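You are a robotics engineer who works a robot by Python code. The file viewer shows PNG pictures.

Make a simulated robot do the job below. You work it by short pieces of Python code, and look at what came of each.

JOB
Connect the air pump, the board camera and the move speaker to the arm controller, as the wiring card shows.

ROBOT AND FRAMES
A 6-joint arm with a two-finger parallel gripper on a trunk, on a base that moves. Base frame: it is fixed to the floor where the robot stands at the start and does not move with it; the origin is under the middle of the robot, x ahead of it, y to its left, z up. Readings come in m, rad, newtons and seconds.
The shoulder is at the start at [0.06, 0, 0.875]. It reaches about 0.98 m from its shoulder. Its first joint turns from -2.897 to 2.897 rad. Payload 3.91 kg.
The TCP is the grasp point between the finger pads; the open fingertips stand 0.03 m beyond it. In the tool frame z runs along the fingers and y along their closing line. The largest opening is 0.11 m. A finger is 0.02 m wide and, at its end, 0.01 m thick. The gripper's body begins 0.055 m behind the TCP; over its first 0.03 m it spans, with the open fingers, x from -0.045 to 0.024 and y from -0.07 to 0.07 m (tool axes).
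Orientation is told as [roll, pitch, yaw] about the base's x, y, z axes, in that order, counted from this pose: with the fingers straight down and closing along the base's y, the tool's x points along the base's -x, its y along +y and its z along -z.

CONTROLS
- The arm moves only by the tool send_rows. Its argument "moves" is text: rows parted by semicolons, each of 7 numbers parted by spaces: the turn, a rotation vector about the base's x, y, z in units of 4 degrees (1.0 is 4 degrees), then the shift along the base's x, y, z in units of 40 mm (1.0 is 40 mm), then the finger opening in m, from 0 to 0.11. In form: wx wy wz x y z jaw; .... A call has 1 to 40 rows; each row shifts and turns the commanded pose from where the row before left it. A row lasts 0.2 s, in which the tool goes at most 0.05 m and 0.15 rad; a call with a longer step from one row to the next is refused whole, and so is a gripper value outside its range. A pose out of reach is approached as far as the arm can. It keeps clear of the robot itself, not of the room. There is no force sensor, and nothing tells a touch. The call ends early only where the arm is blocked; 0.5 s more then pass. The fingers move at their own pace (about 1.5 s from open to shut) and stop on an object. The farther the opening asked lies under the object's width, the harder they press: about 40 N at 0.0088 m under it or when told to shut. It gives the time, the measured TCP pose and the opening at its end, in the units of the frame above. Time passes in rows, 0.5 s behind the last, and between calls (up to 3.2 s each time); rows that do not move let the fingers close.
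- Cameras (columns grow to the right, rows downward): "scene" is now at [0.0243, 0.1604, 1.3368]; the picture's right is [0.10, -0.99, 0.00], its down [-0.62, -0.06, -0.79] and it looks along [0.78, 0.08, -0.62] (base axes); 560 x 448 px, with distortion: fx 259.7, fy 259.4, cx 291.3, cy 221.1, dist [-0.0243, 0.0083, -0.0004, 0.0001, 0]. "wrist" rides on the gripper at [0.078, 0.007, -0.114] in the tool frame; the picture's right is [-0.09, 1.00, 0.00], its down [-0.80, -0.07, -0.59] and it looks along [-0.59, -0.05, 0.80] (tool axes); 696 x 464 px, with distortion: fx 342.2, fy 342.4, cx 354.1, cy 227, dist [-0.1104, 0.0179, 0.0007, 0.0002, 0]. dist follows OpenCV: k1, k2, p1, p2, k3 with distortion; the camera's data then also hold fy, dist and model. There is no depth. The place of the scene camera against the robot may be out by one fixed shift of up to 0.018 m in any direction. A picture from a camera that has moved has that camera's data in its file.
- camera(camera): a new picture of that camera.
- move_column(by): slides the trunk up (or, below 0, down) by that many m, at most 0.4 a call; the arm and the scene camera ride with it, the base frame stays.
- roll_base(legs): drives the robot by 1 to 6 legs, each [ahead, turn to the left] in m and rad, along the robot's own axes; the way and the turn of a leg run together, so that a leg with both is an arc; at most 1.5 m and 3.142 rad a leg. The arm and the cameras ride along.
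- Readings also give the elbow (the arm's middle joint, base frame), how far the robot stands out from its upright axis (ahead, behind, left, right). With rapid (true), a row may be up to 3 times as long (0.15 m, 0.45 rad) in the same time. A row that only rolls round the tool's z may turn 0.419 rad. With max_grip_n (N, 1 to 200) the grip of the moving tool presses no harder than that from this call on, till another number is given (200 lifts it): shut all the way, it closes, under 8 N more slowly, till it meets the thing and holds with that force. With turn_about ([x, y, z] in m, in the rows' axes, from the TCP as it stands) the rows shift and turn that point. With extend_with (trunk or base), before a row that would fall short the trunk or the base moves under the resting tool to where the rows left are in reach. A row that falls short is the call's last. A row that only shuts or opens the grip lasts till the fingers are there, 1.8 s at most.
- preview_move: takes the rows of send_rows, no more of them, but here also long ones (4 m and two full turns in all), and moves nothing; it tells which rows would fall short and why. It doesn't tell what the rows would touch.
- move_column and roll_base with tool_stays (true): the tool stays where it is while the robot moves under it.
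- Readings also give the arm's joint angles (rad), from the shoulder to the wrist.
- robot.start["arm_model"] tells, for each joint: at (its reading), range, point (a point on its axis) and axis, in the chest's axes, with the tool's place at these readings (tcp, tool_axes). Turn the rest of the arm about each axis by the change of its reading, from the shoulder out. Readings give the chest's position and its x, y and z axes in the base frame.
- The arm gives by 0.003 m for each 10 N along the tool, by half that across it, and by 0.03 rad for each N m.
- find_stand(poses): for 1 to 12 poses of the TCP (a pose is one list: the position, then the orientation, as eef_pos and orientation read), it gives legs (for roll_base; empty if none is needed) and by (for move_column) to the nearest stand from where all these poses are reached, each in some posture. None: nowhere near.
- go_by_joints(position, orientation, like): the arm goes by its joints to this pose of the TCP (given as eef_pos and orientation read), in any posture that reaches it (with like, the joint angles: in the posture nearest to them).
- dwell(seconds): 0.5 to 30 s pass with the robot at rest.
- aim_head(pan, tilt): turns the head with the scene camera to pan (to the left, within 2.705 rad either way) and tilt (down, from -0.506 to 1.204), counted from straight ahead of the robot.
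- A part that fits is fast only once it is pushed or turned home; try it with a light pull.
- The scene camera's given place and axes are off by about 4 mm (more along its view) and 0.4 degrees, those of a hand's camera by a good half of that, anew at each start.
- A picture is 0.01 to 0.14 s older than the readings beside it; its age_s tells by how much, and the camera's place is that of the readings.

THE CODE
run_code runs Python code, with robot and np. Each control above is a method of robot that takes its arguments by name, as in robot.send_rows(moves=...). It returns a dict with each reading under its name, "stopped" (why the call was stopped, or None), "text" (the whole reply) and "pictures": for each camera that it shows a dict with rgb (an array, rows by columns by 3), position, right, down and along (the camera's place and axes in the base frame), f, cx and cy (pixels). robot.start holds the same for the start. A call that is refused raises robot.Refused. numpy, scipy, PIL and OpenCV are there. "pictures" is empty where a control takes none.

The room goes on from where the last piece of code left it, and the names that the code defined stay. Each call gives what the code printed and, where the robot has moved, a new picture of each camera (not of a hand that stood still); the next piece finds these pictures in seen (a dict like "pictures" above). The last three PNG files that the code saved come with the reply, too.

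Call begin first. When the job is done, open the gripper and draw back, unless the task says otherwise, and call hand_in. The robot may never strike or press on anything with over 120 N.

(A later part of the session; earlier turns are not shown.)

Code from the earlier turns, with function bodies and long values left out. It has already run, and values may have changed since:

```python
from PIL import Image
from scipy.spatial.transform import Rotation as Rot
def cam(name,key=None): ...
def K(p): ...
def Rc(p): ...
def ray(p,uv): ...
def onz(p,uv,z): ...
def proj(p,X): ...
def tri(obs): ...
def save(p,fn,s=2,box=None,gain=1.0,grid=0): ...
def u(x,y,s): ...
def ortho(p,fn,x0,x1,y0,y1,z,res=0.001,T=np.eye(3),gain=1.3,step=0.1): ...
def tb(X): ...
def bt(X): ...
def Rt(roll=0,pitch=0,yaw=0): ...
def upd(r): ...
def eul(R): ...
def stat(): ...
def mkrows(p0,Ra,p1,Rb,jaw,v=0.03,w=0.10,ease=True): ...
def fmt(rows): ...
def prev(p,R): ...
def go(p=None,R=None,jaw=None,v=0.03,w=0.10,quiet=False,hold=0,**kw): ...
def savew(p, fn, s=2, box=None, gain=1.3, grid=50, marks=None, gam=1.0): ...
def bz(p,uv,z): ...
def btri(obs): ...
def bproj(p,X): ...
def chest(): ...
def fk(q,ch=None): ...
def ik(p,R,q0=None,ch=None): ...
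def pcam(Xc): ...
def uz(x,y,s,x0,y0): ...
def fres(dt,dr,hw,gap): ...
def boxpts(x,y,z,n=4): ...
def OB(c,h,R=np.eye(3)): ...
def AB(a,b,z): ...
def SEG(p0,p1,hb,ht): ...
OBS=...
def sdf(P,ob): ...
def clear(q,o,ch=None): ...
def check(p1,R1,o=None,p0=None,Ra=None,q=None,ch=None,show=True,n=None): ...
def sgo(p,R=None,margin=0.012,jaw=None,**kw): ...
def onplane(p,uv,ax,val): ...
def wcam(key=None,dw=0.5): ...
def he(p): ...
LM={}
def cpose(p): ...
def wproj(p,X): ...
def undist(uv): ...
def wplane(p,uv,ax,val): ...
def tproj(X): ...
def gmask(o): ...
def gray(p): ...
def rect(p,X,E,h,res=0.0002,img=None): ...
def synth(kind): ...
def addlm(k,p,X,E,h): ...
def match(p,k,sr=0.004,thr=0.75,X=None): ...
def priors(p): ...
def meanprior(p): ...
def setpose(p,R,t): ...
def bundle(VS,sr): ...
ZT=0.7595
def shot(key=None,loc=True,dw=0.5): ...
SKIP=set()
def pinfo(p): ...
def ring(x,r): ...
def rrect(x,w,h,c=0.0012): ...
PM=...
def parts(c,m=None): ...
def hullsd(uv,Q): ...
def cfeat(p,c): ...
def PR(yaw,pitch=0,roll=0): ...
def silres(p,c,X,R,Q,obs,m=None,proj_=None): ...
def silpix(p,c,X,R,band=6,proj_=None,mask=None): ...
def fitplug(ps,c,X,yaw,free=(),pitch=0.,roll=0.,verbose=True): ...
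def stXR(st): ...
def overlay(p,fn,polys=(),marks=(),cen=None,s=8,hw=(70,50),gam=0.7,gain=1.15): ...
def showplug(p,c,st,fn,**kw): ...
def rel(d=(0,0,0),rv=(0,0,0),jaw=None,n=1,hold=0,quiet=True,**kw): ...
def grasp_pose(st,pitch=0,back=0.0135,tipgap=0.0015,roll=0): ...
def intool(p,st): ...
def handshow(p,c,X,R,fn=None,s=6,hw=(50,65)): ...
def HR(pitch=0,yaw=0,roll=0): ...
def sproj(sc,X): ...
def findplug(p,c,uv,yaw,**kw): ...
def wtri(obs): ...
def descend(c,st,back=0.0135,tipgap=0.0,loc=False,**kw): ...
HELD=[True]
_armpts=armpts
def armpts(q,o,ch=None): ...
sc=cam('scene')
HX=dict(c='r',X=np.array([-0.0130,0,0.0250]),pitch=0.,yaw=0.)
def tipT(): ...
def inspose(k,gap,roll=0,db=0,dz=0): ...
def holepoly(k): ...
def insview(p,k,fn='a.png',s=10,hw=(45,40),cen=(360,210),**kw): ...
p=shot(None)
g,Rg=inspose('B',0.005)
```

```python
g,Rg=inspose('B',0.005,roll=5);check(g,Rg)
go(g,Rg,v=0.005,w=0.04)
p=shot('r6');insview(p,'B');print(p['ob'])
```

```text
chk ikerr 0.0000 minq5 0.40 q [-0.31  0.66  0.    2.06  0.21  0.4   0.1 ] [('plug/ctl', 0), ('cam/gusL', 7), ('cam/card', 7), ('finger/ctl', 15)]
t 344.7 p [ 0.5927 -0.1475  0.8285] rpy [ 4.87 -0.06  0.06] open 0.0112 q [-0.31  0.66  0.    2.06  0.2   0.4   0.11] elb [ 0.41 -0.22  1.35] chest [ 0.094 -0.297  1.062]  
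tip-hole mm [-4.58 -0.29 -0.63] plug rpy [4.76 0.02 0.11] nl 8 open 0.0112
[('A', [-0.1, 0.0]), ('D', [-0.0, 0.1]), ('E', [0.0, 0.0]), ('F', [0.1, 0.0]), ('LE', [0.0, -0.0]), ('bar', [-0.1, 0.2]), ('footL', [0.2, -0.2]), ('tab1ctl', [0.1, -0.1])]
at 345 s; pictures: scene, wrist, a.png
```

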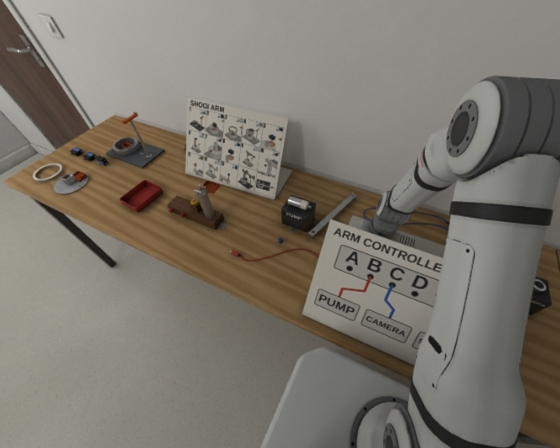

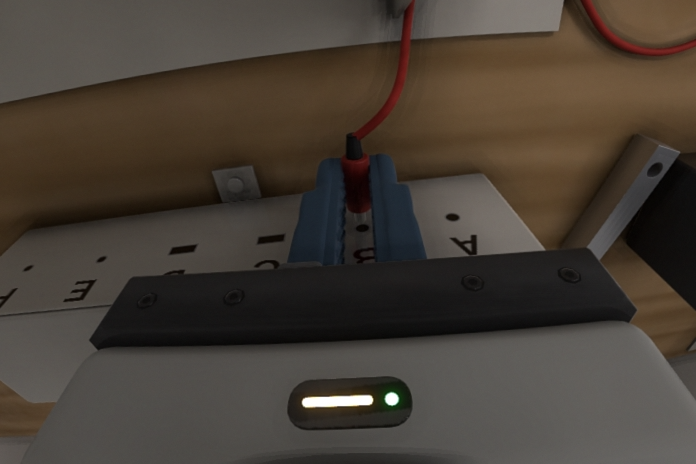

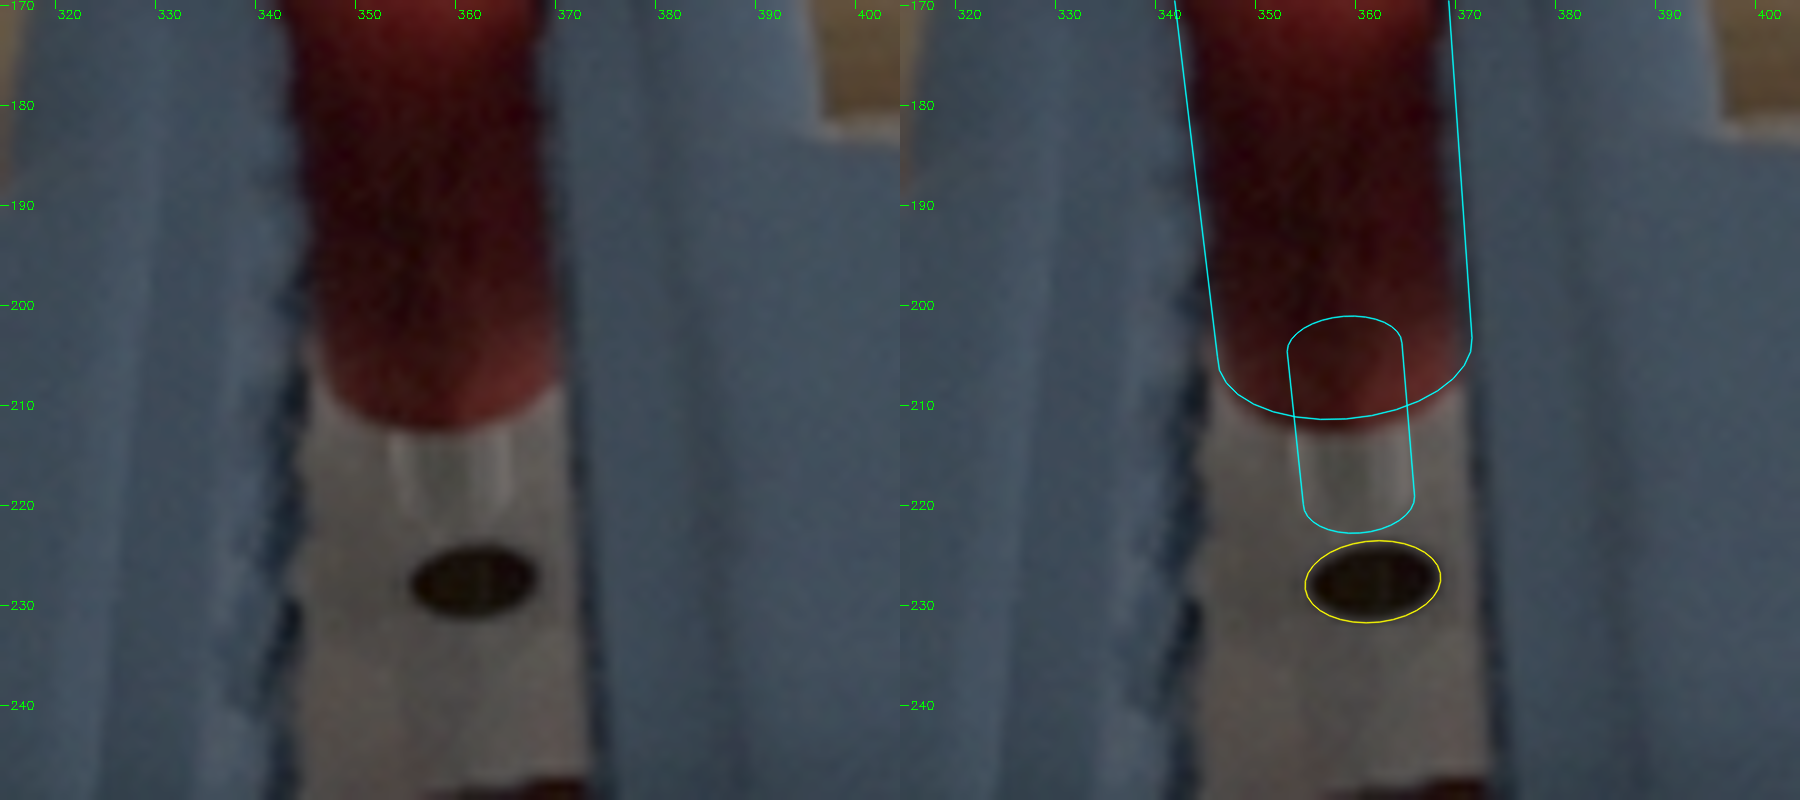

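```python
HX['X']=np.array([-0.0134,-0.0003,0.0250])
def off(p,k): return p['gt']+p['gR']@tipT()-LM[k]
def servo(k,gap,roll=0,db=0,dz=0,n=4,tol=0.00015):
    p=shot(None)
    for i in range(n):
        g,Rg=inspose(k,gap,roll,db,dz)
        rv=Rot.from_matrix(Rg@p['gR'].T).as_rotvec()
        e=np.array([-gap,db,dz])-off(p,k)
        if abs(e[1:]).max()<tol and abs(e[0])<3*tol and np.linalg.norm(rv)<0.006: break
        if np.linalg.norm(rv)<0.006: rel(e,n=2)
        else: rel(g-p['gt'],np.degrees(rv),n=2)
        p=shot(None);print('  servo',(off(p,k)*1000).round(2),p['nl'])
    return p
p=servo('B',0.002,5)
ims=[insview(p,'B',None,s=7,hw=(22,28),cen=(360,215))]
for i in range(3):
    rel((0.0015,0,0),n=2);p=shot(None);ims.append(insview(p,'B',None,s=7,hw=(22,28),cen=(360,215)))
Image.fromarray(np.vstack([np.hstack(ims[:2]),np.hstack(ims[2:])])).save('a.png')
```

```text
servo [-1.98  0.38 -0.2 ] 9
  servo [-1.99  0.36 -0.17] 9
  servo [-2.75 -0.03 -0.47] 8
  servo [-2.18 -0.92  0.29] 9
tip-hole mm [-2.18 -0.92  0.29] plug rpy [4.75 0.03 0.12] nl 9 open 0.0112
tip-hole mm [-0.81 -0.46  0.67] plug rpy [4.75 0.07 0.1 ] nl 9 open 0.0112
tip-hole mm [ 0.45 -0.11 -0.16] plug rpy [4.79 0.19 0.17] nl 9 open 0.0112
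tip-hole mm [ 1.06 -0.15 -0.16] plug rpy [4.8  0.31 0.2 ] nl 9 open 0.0112
at 354 s; pictures: scene, wrist, a.png
```

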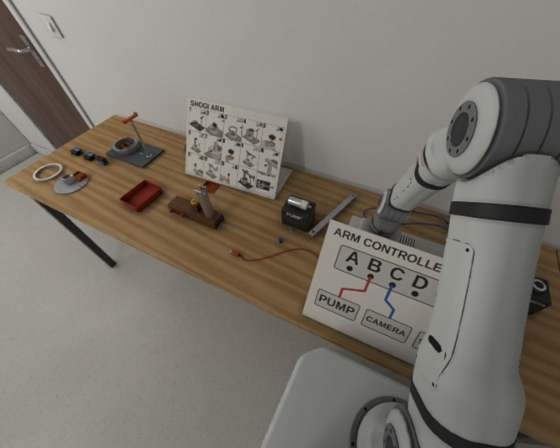

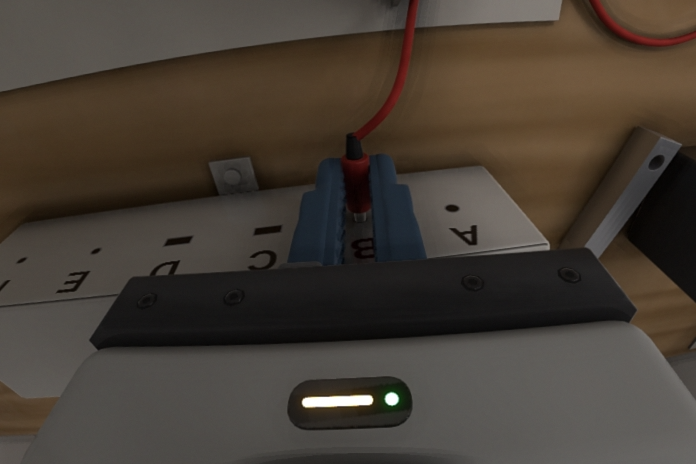

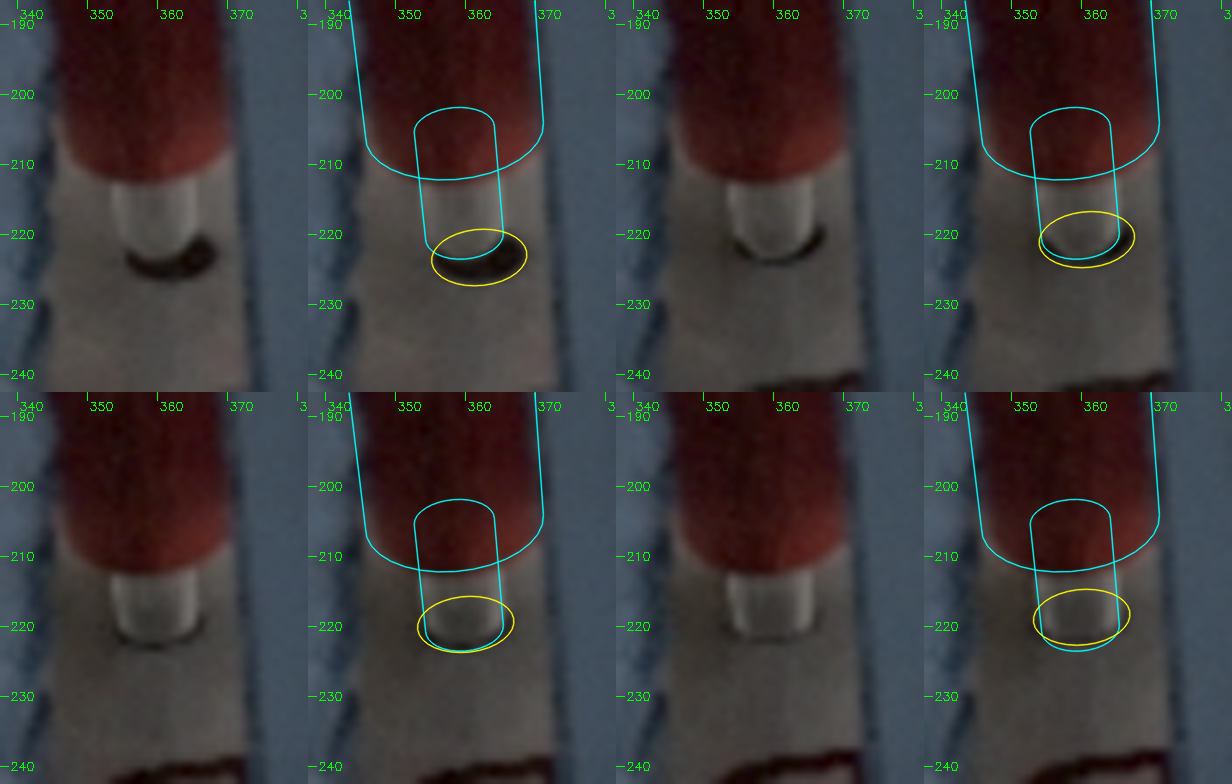

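```python
def push(k,steps,d=(0.0015,0,0),cen=(360,212),fn='a.png',hw=(22,28)):
    ims=[]
    for i in range(steps):
        rel(d,n=2);p=shot(None);ims.append(insview(p,k,None,s=7,hw=hw,cen=cen))
    while len(ims)%2: ims.append(ims[-1]*0)
    Image.fromarray(np.vstack([np.hstack(ims[i:i+2]) for i in range(0,len(ims),2)])).save(fn)
    return p
p=push('B',2,(0.0012,0,-0.0002))
```

```text
tip-hole mm [ 1.68 -0.26 -0.14] plug rpy [4.9  0.35 0.3 ] nl 9 open 0.0112
tip-hole mm [ 2.24 -0.2  -0.16] plug rpy [4.9  0.31 0.31] nl 10 open 0.0112
at 356 s; pictures: scene, wrist, a.png
```

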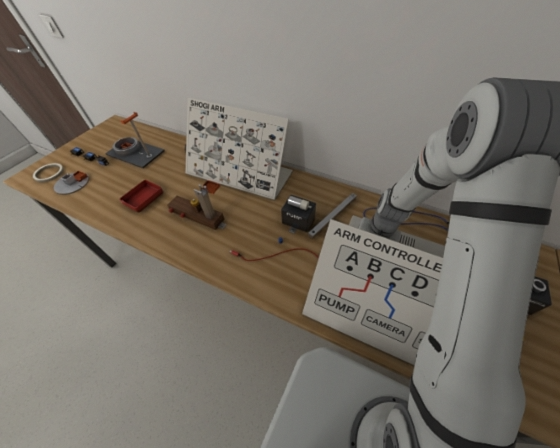

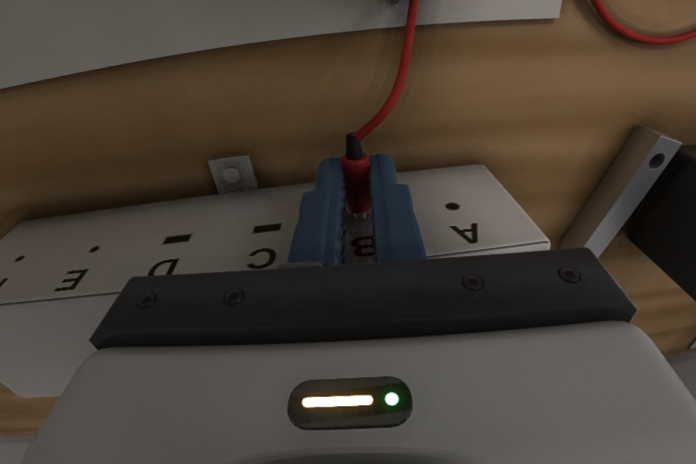

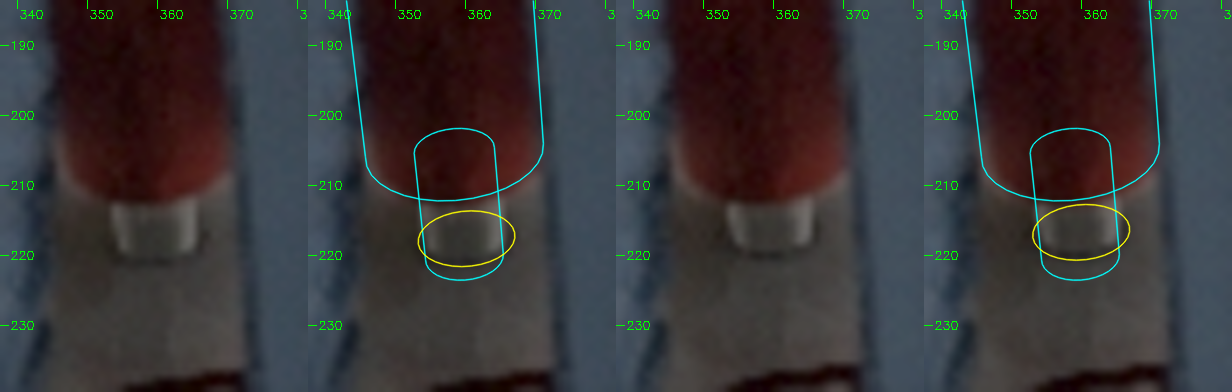

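```python
p=push('B',2,(0.0028,0,-0.0001))
```

```text
tip-hole mm [ 3.86 -0.17 -0.23] plug rpy [4.81 0.51 0.27] nl 9 open 0.0112
tip-hole mm [ 7.12 -0.1  -0.19] plug rpy [4.73 0.53 0.23] nl 8 open 0.0112
at 358 s; pictures: scene, wrist, a.png
```

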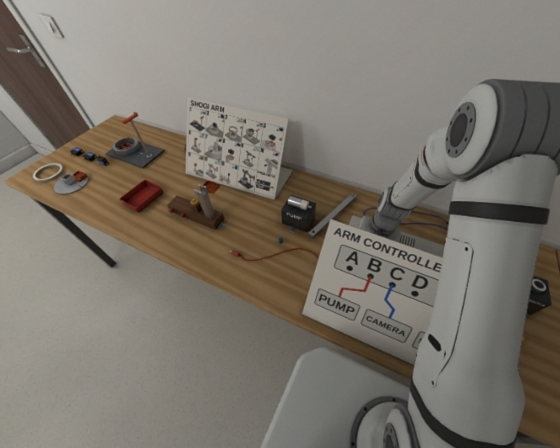

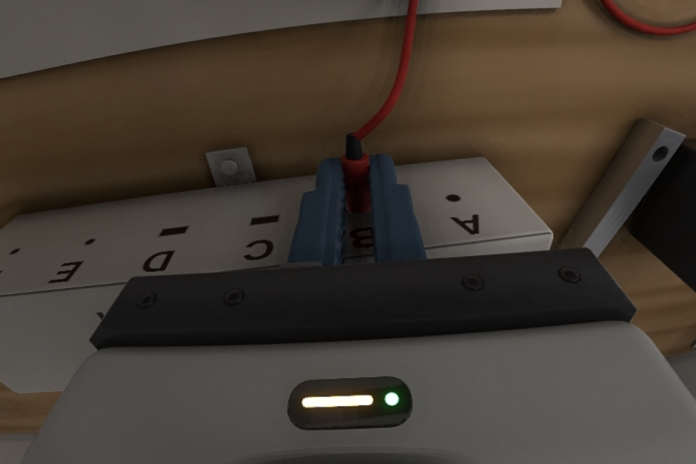

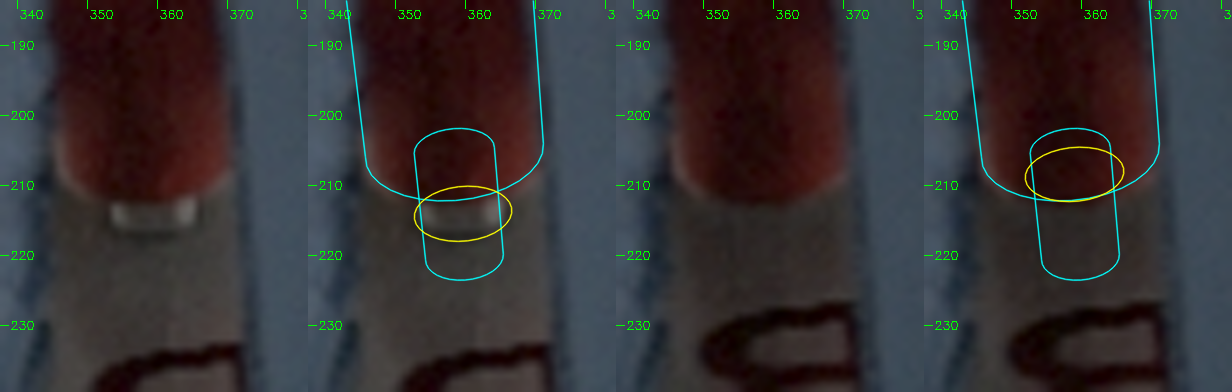

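```python
p=push('B',2,(0.0018,0,0))
```

```text
tip-hole mm [ 8.77 -0.12 -0.22] plug rpy [4.73 0.51 0.26] nl 9 open 0.0112
tip-hole mm [ 8.85 -0.14 -0.22] plug rpy [4.84 0.71 0.31] nl 9 open 0.0112
at 361 s; pictures: scene, wrist, a.png
```

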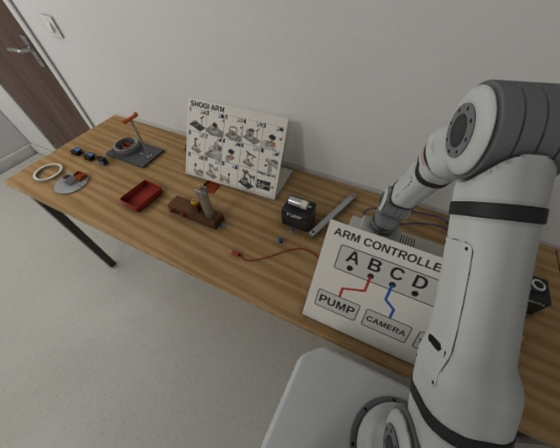

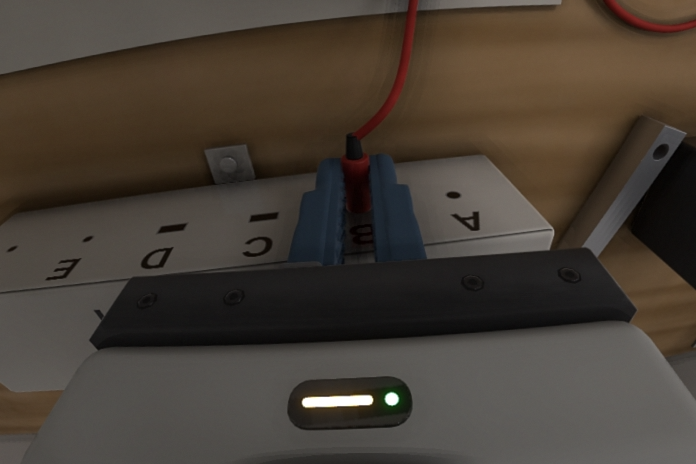

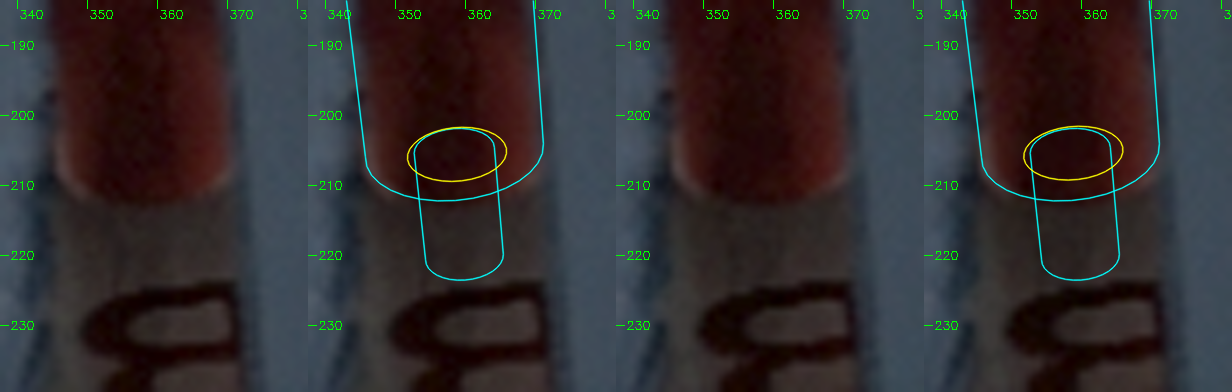

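```python
p=push('B',1,(-0.004,0,0))
p=push('B',2,(-0.0011,0,0))
```

```text
tip-hole mm [ 8.88 -0.15 -0.18] plug rpy [4.84 0.08 0.22] nl 9 open 0.0112
tip-hole mm [ 8.88 -0.15 -0.17] plug rpy [ 4.82 -0.02  0.16] nl 9 open 0.0112
tip-hole mm [ 8.87 -0.15 -0.18] plug rpy [4.82 0.   0.15] nl 9 open 0.0112
at 364 s; pictures: scene, wrist, a.png
```

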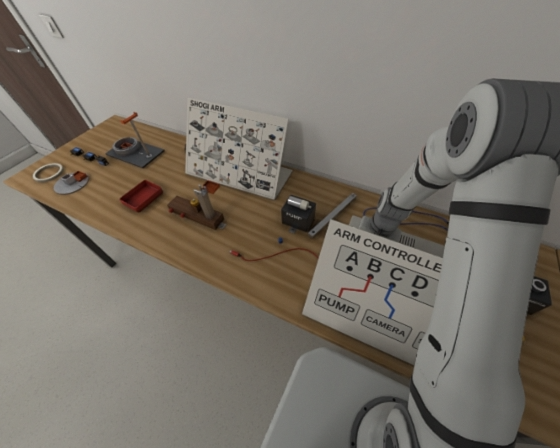

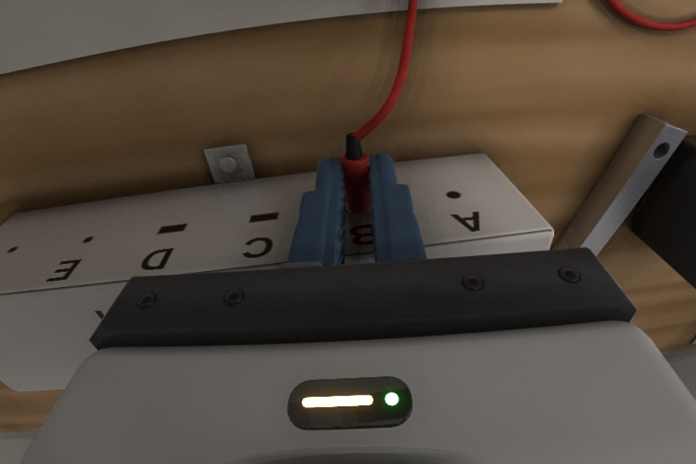

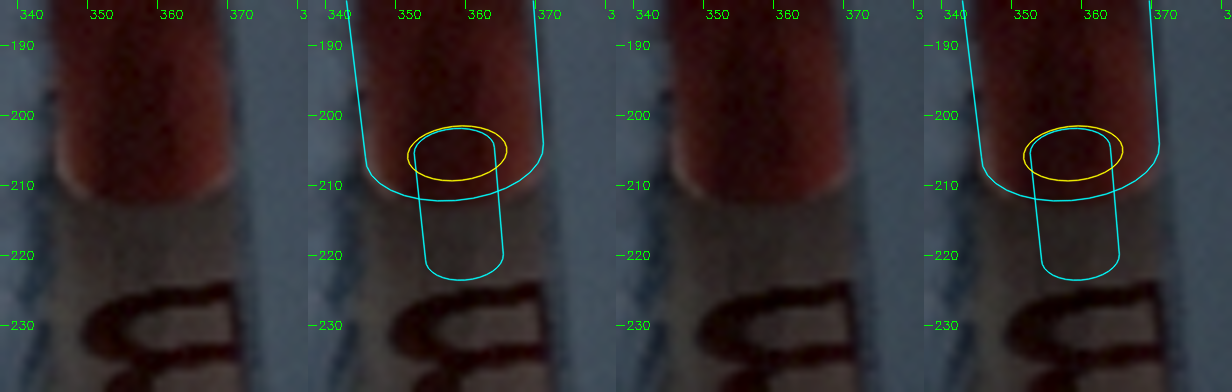

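```python
p=push('B',1,(-0.0008,0,0))
p=push('B',1,(0.0018,0,0))
rel(jaw=0.032,hold=1);HELD[0]=False
p=shot(None);a1=insview(p,'B',None,s=6,hw=(40,50),cen=(360,185))
sgo([0.600,-0.147,0.865],Rt(3,12,0),v=0.008,w=0.05,margin=0.0)
p=shot('r7');savew(p,'b.png',3,(200,60,696,280),gam=0.7)
Image.fromarray(a1).save('a.png')
```

```text
tip-hole mm [ 8.87 -0.18 -0.16] plug rpy [ 4.89 -0.17  0.18] nl 9 open 0.0112
tip-hole mm [ 8.86 -0.15 -0.16] plug rpy [4.82 0.03 0.15] nl 9 open 0.0112
tip-hole mm [ 8.45 -0.51  0.15] plug rpy [4.82 0.07 0.14] nl 6 open 0.0317
t 369.4 p [ 0.6001 -0.1461  0.8644] rpy [ 3.09 11.75 -0.  ] open 0.0317 q [-0.3   0.66  0.    1.91  0.16  0.76  0.16] elb [ 0.42 -0.22  1.36] chest [ 0.095 -0.297  1.062]
at 370 s; pictures: scene, wrist, b.png, a.png
```

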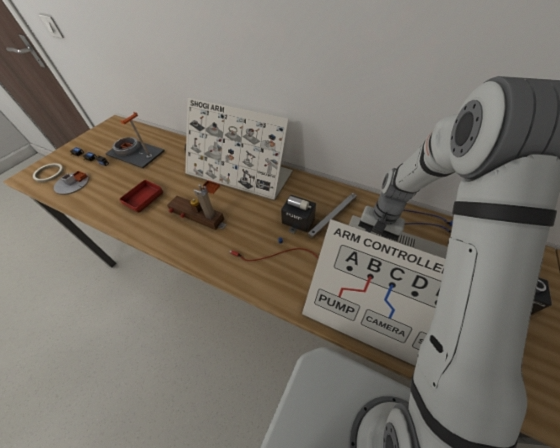

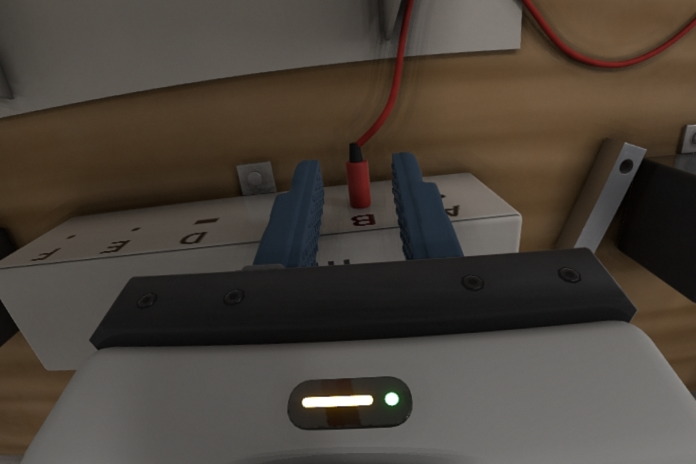

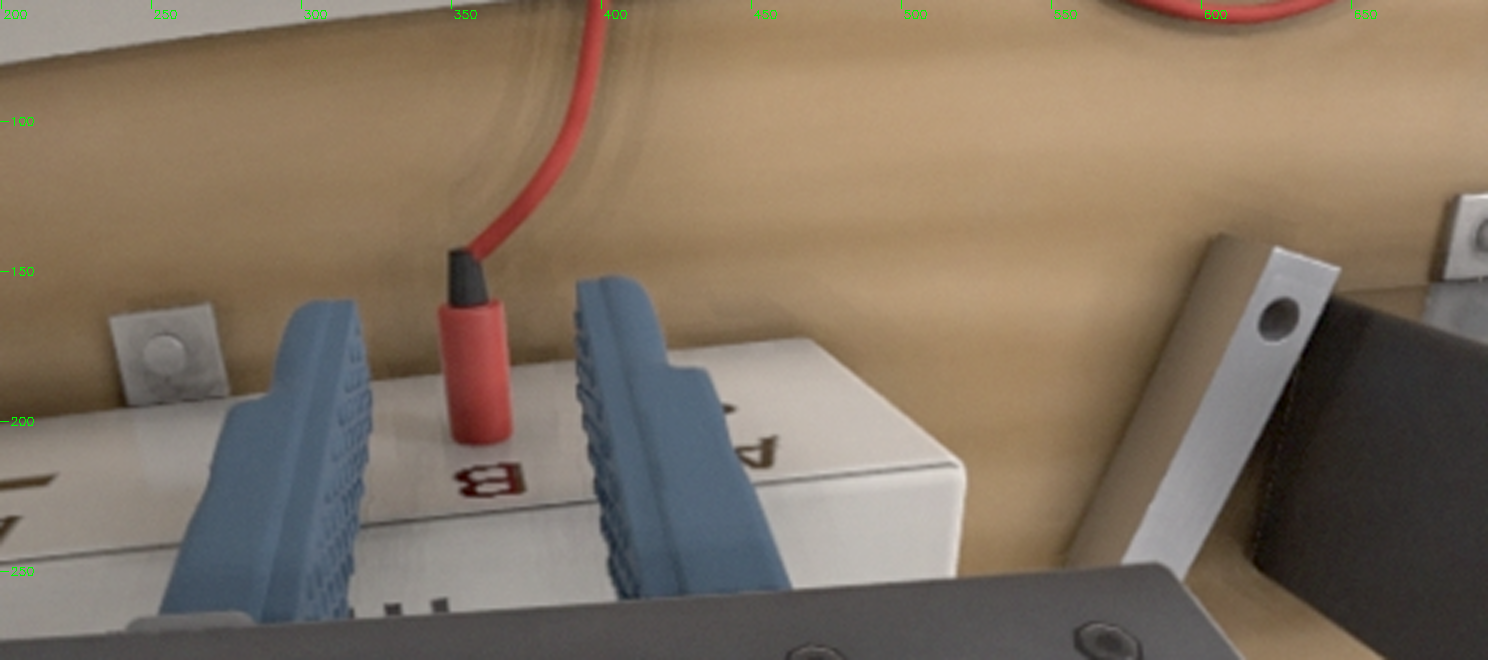

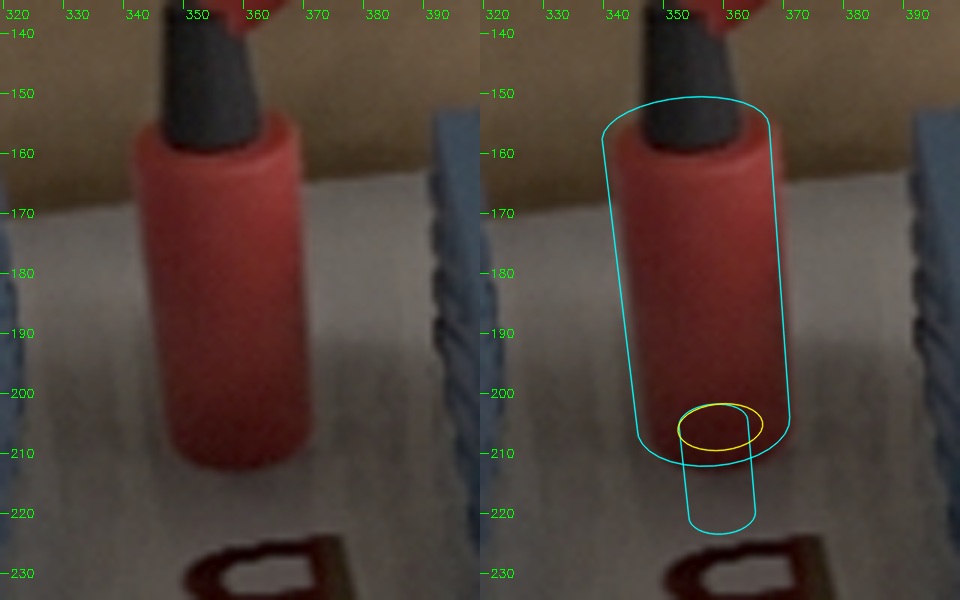

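```python
SKIP|={'B'}
sgo([0.605,-0.144,0.91],Rt(0,22,0),v=0.015)
sgo([0.62,-0.10,1.0],Rt(0,18,0),v=0.025)
sgo([0.58,0.08,1.02],Rt(0,10,0))
sgo([0.47,0.12,0.98],Rt(0,10,0))
p=shot('r8');pinfo(p);savew(p,'a.png',2)
sgo([0.39,0.22,0.92],Rt(0,0,100))
p=shot('r9');pinfo(p);savew(p,'b.png',2);
```

```text
t 371.4 p [ 0.6043 -0.1449  0.91  ] rpy [ 0.   21.77 -0.23] open 0.0317 q [-0.3   0.66  0.    1.76  0.12  1.09  0.21] elb [ 0.42 -0.22  1.35] chest [ 0.095 -0.297  1.062]  
t 373.1 p [ 0.6192 -0.0994  1.0019] rpy [-0.29 18.11 -0.06] open 0.0317 q [-0.38  0.56  0.    1.64  0.11  1.25  0.31] elb [ 0.38 -0.21  1.38] chest [ 0.095 -0.297  1.062]  
t 375.2 p [0.5819 0.0785 1.0177] rpy [-0.06 10.2   0.06] open 0.0317 q [-0.7   0.61  0.    1.49  0.12  1.19  0.63] elb [ 0.35 -0.14  1.37] chest [ 0.095 -0.297  1.062]  
t 376.8 p [0.4699 0.1227 0.9795] rpy [-0.11 10.14  0.06] open 0.0317 q [-0.89  0.54  0.    1.72  0.16  1.01  0.78] elb [ 0.3  -0.12  1.39] chest [ 0.095 -0.297  1.062]  
pose [0.4703 0.1223 0.9798] [-0.07 10.26  0.14] nl 9 open 0.0317
t 381.5 p [0.3898 0.2192 0.9206] rpy [ 0.11 -0.11 99.92] open 0.0317 q [-1.16  0.66  0.    1.68  0.    0.8  -0.61] elb [ 0.27 -0.04  1.35] chest [ 0.095 -0.297  1.062]  
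pose [0.3905 0.2185 0.9209] [ 0.1  -0.19 99.92] nl 0 open 0.0317
at 382 s; pictures: scene, wrist, a.png, b.png
```

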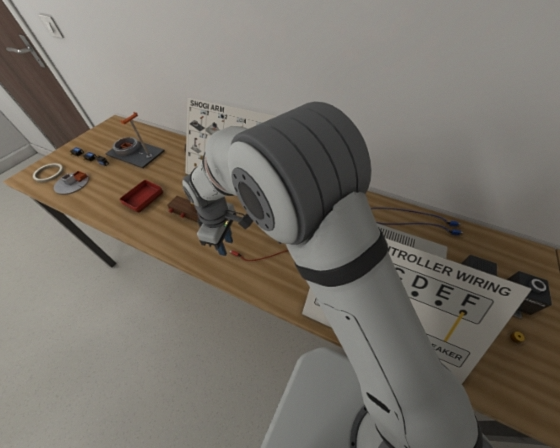

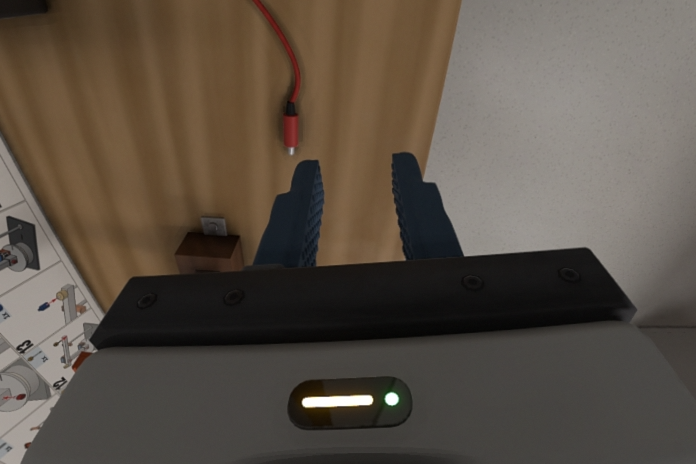

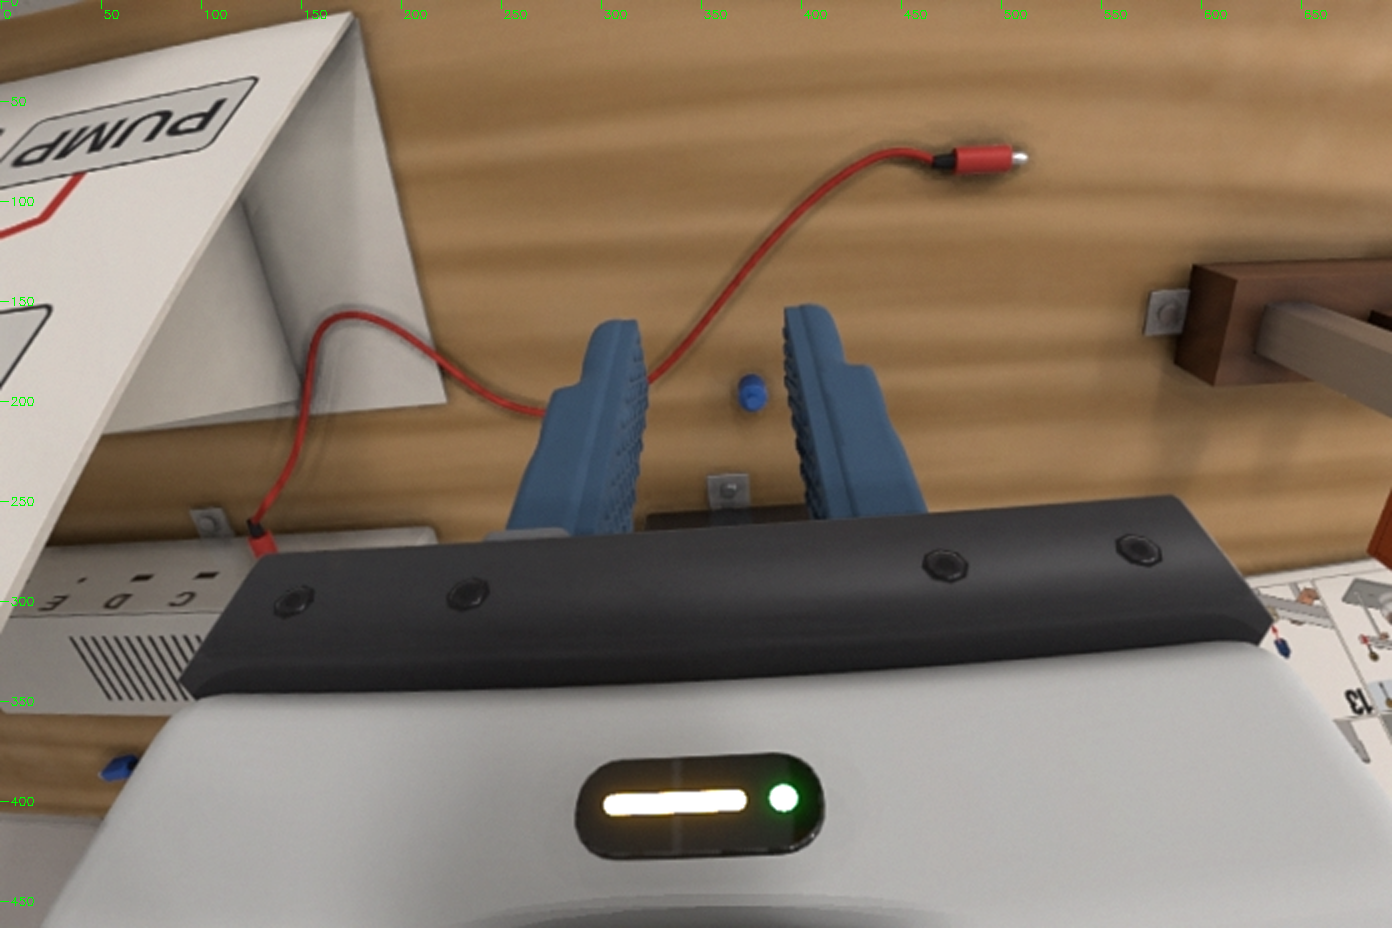

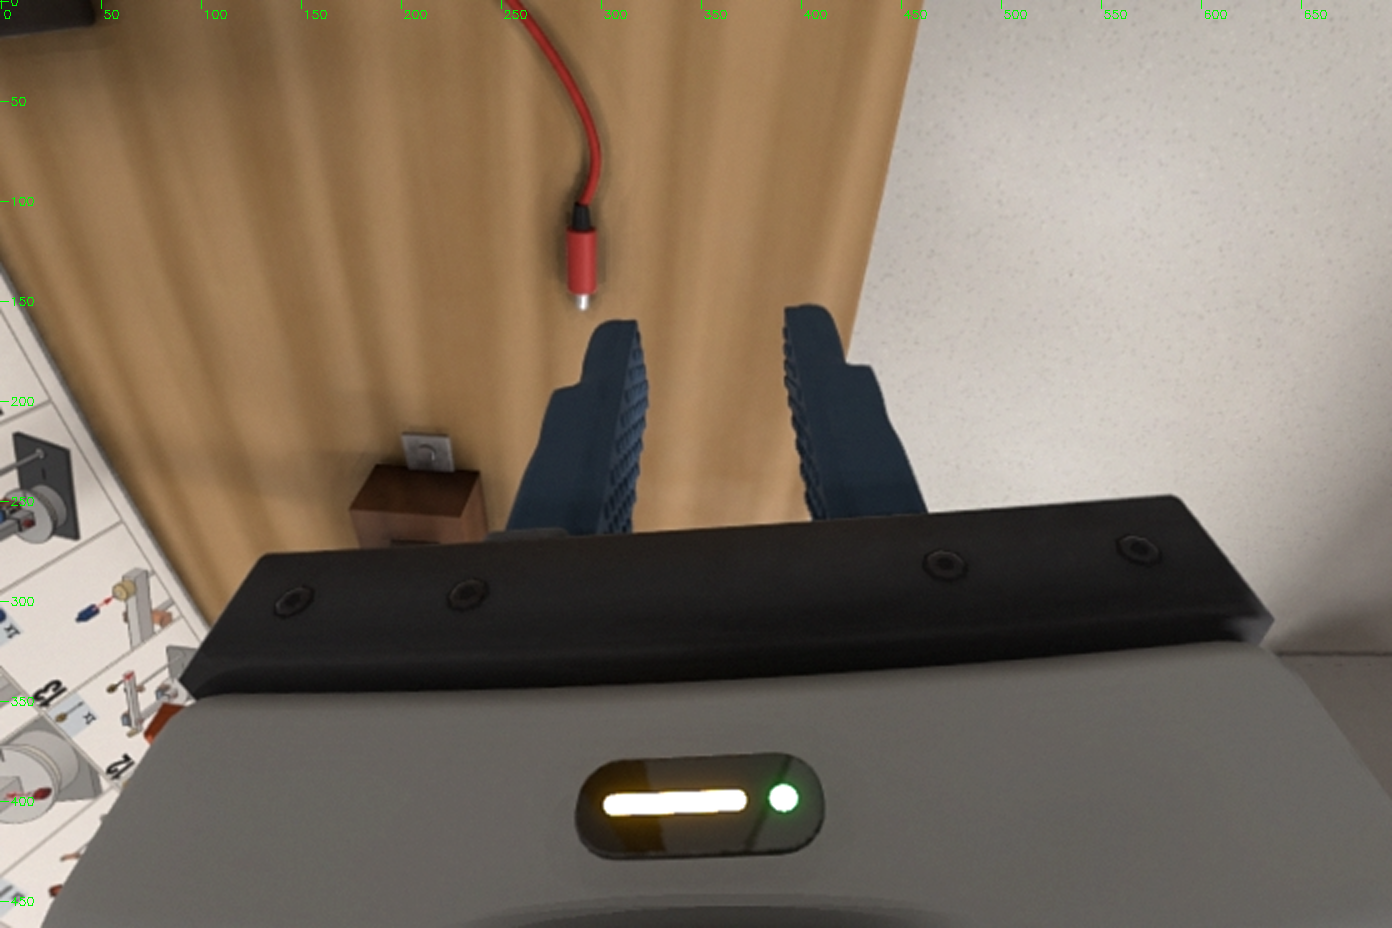

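```python
st=findplug(p,'r',(291,144),92)
OBS['jig']=AB((.47,.54),(.325,.65),(.76,.81));OBS['jigpost']=AB((.47,.60),(.34,.42),(.76,.95))
g,Rg=grasp_pose(st);check(g,Rg)
sgo(g+[0,0,0.03],Rg,v=0.02)
p=shot(None,False);st=fitplug([p],'r',stXR(st)[0],st['yaw'])
p,st,X0,Rr=descend('r',st)
def close_and_look(c,X0):
    G0=p
    rel(jaw=0.0,hold=1);G1=shot(None,False);pinfo(G1);HELD[0]=True
    rel((0,0,0.003),n=3);rel((0,0,0.03),n=4);G2=shot(None,False);pinfo(G2)
    Image.fromarray(np.hstack([handshow(q,c,X0*[1,0,1],HR(),hw=(35,65)) for q in [G0,G1,G2]])).save('a.png')
    return G0,G1,G2
GG=close_and_look('r',X0)
```

```text
{'a': 0.44091, 'b': 0.26029, 'yaw': 89.81249} rms 0.104
  chk ikerr 0.0000 minq5 0.69 q [-1.1   0.97  0.    1.48 -0.    0.69 -0.48] [('finger/table', 1), ('body/jigpost', 48), ('body/jig', 53), ('wristball/jigpost', 56)]
t 383.9 p [0.4386 0.2484 0.8206] rpy [ 0.11  0.   90.01] open 0.0317 q [-1.1   0.92  0.    1.49  0.    0.74 -0.49] elb [0.31 0.   1.28] chest [ 0.095 -0.297  1.062]  
{'a': 0.44011, 'b': 0.26078, 'yaw': 90.0103} rms 0.112
{'a': 0.43954, 'b': 0.25974, 'yaw': 89.93994} rms 0.099
pose [0.4395 0.2474 0.7898] [-0.09 -0.24 89.48] nl 0 open 0.0322
{'a': 0.43934, 'b': 0.26029, 'yaw': 89.99971} rms 0.098
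in tool [-0.0128  0.0003  0.0244] target [0.4395 0.2462 0.7895]
pose [0.4396 0.2473 0.7897] [-0.08 -0.18 89.48] nl 0 open 0.0103
pose [0.4404 0.2453 0.8216] [-0.07 -0.27 89.51] nl 0 open 0.0103
at 392 s; pictures: scene, wrist, a.png
```

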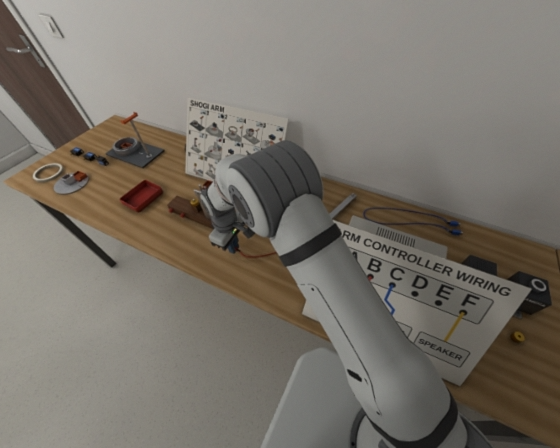

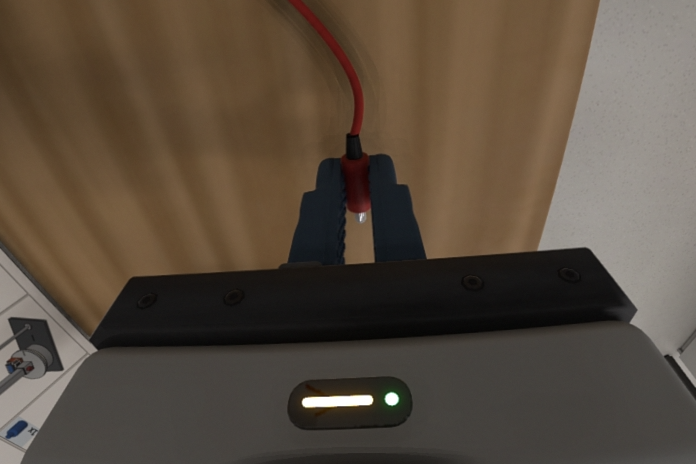

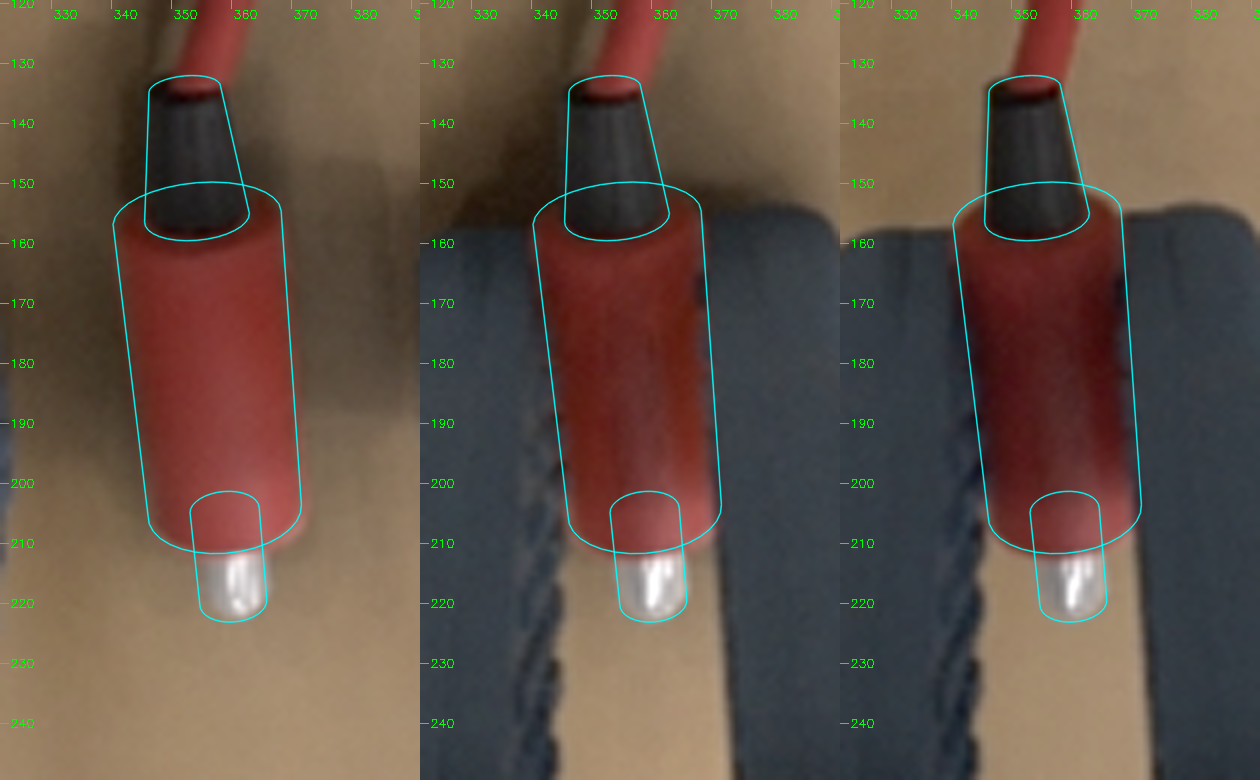

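```python
HX=dict(c='r',X=X0*[1,0,1]+[0,-0.0002,0],pitch=0.,yaw=0.)
sgo([0.40,0.20,0.86],Rt(0,0,70),v=0.012,w=0.06)
sgo([0.42,0.11,0.89],Rt(0,0,25),v=0.012,w=0.06)
p=shot(None);savew(p,'a.png',2)
sgo([0.48,0.08,0.89],Rt(0,0,15),v=0.012,w=0.06)
p=shot(None);savew(p,'b.png',2);
```

```text
t 393.3 p [0.3994 0.2018 0.8599] rpy [ 0.17  0.23 70.13] open 0.0103 q [-1.13  0.74  0.    1.73  0.    0.67 -0.11] elb [ 0.28 -0.03  1.33] chest [ 0.095 -0.297  1.062]  
t 396.6 p [0.4193 0.1101 0.8901] rpy [-0.06 -0.23 25.15] open 0.0103 q [-1.01  0.57  0.    1.98 -0.    0.6   0.56] elb [ 0.29 -0.09  1.38] chest [ 0.095 -0.297  1.062]  
t 399.0 p [0.481  0.0796 0.8896] rpy [-0.34  0.17 14.95] open 0.0103 q [-0.87  0.59  0.    1.93 -0.01  0.62  0.6 ] elb [ 0.32 -0.11  1.38] chest [ 0.095 -0.297  1.062]
at 399 s; pictures: scene, wrist, a.png, b.png
```

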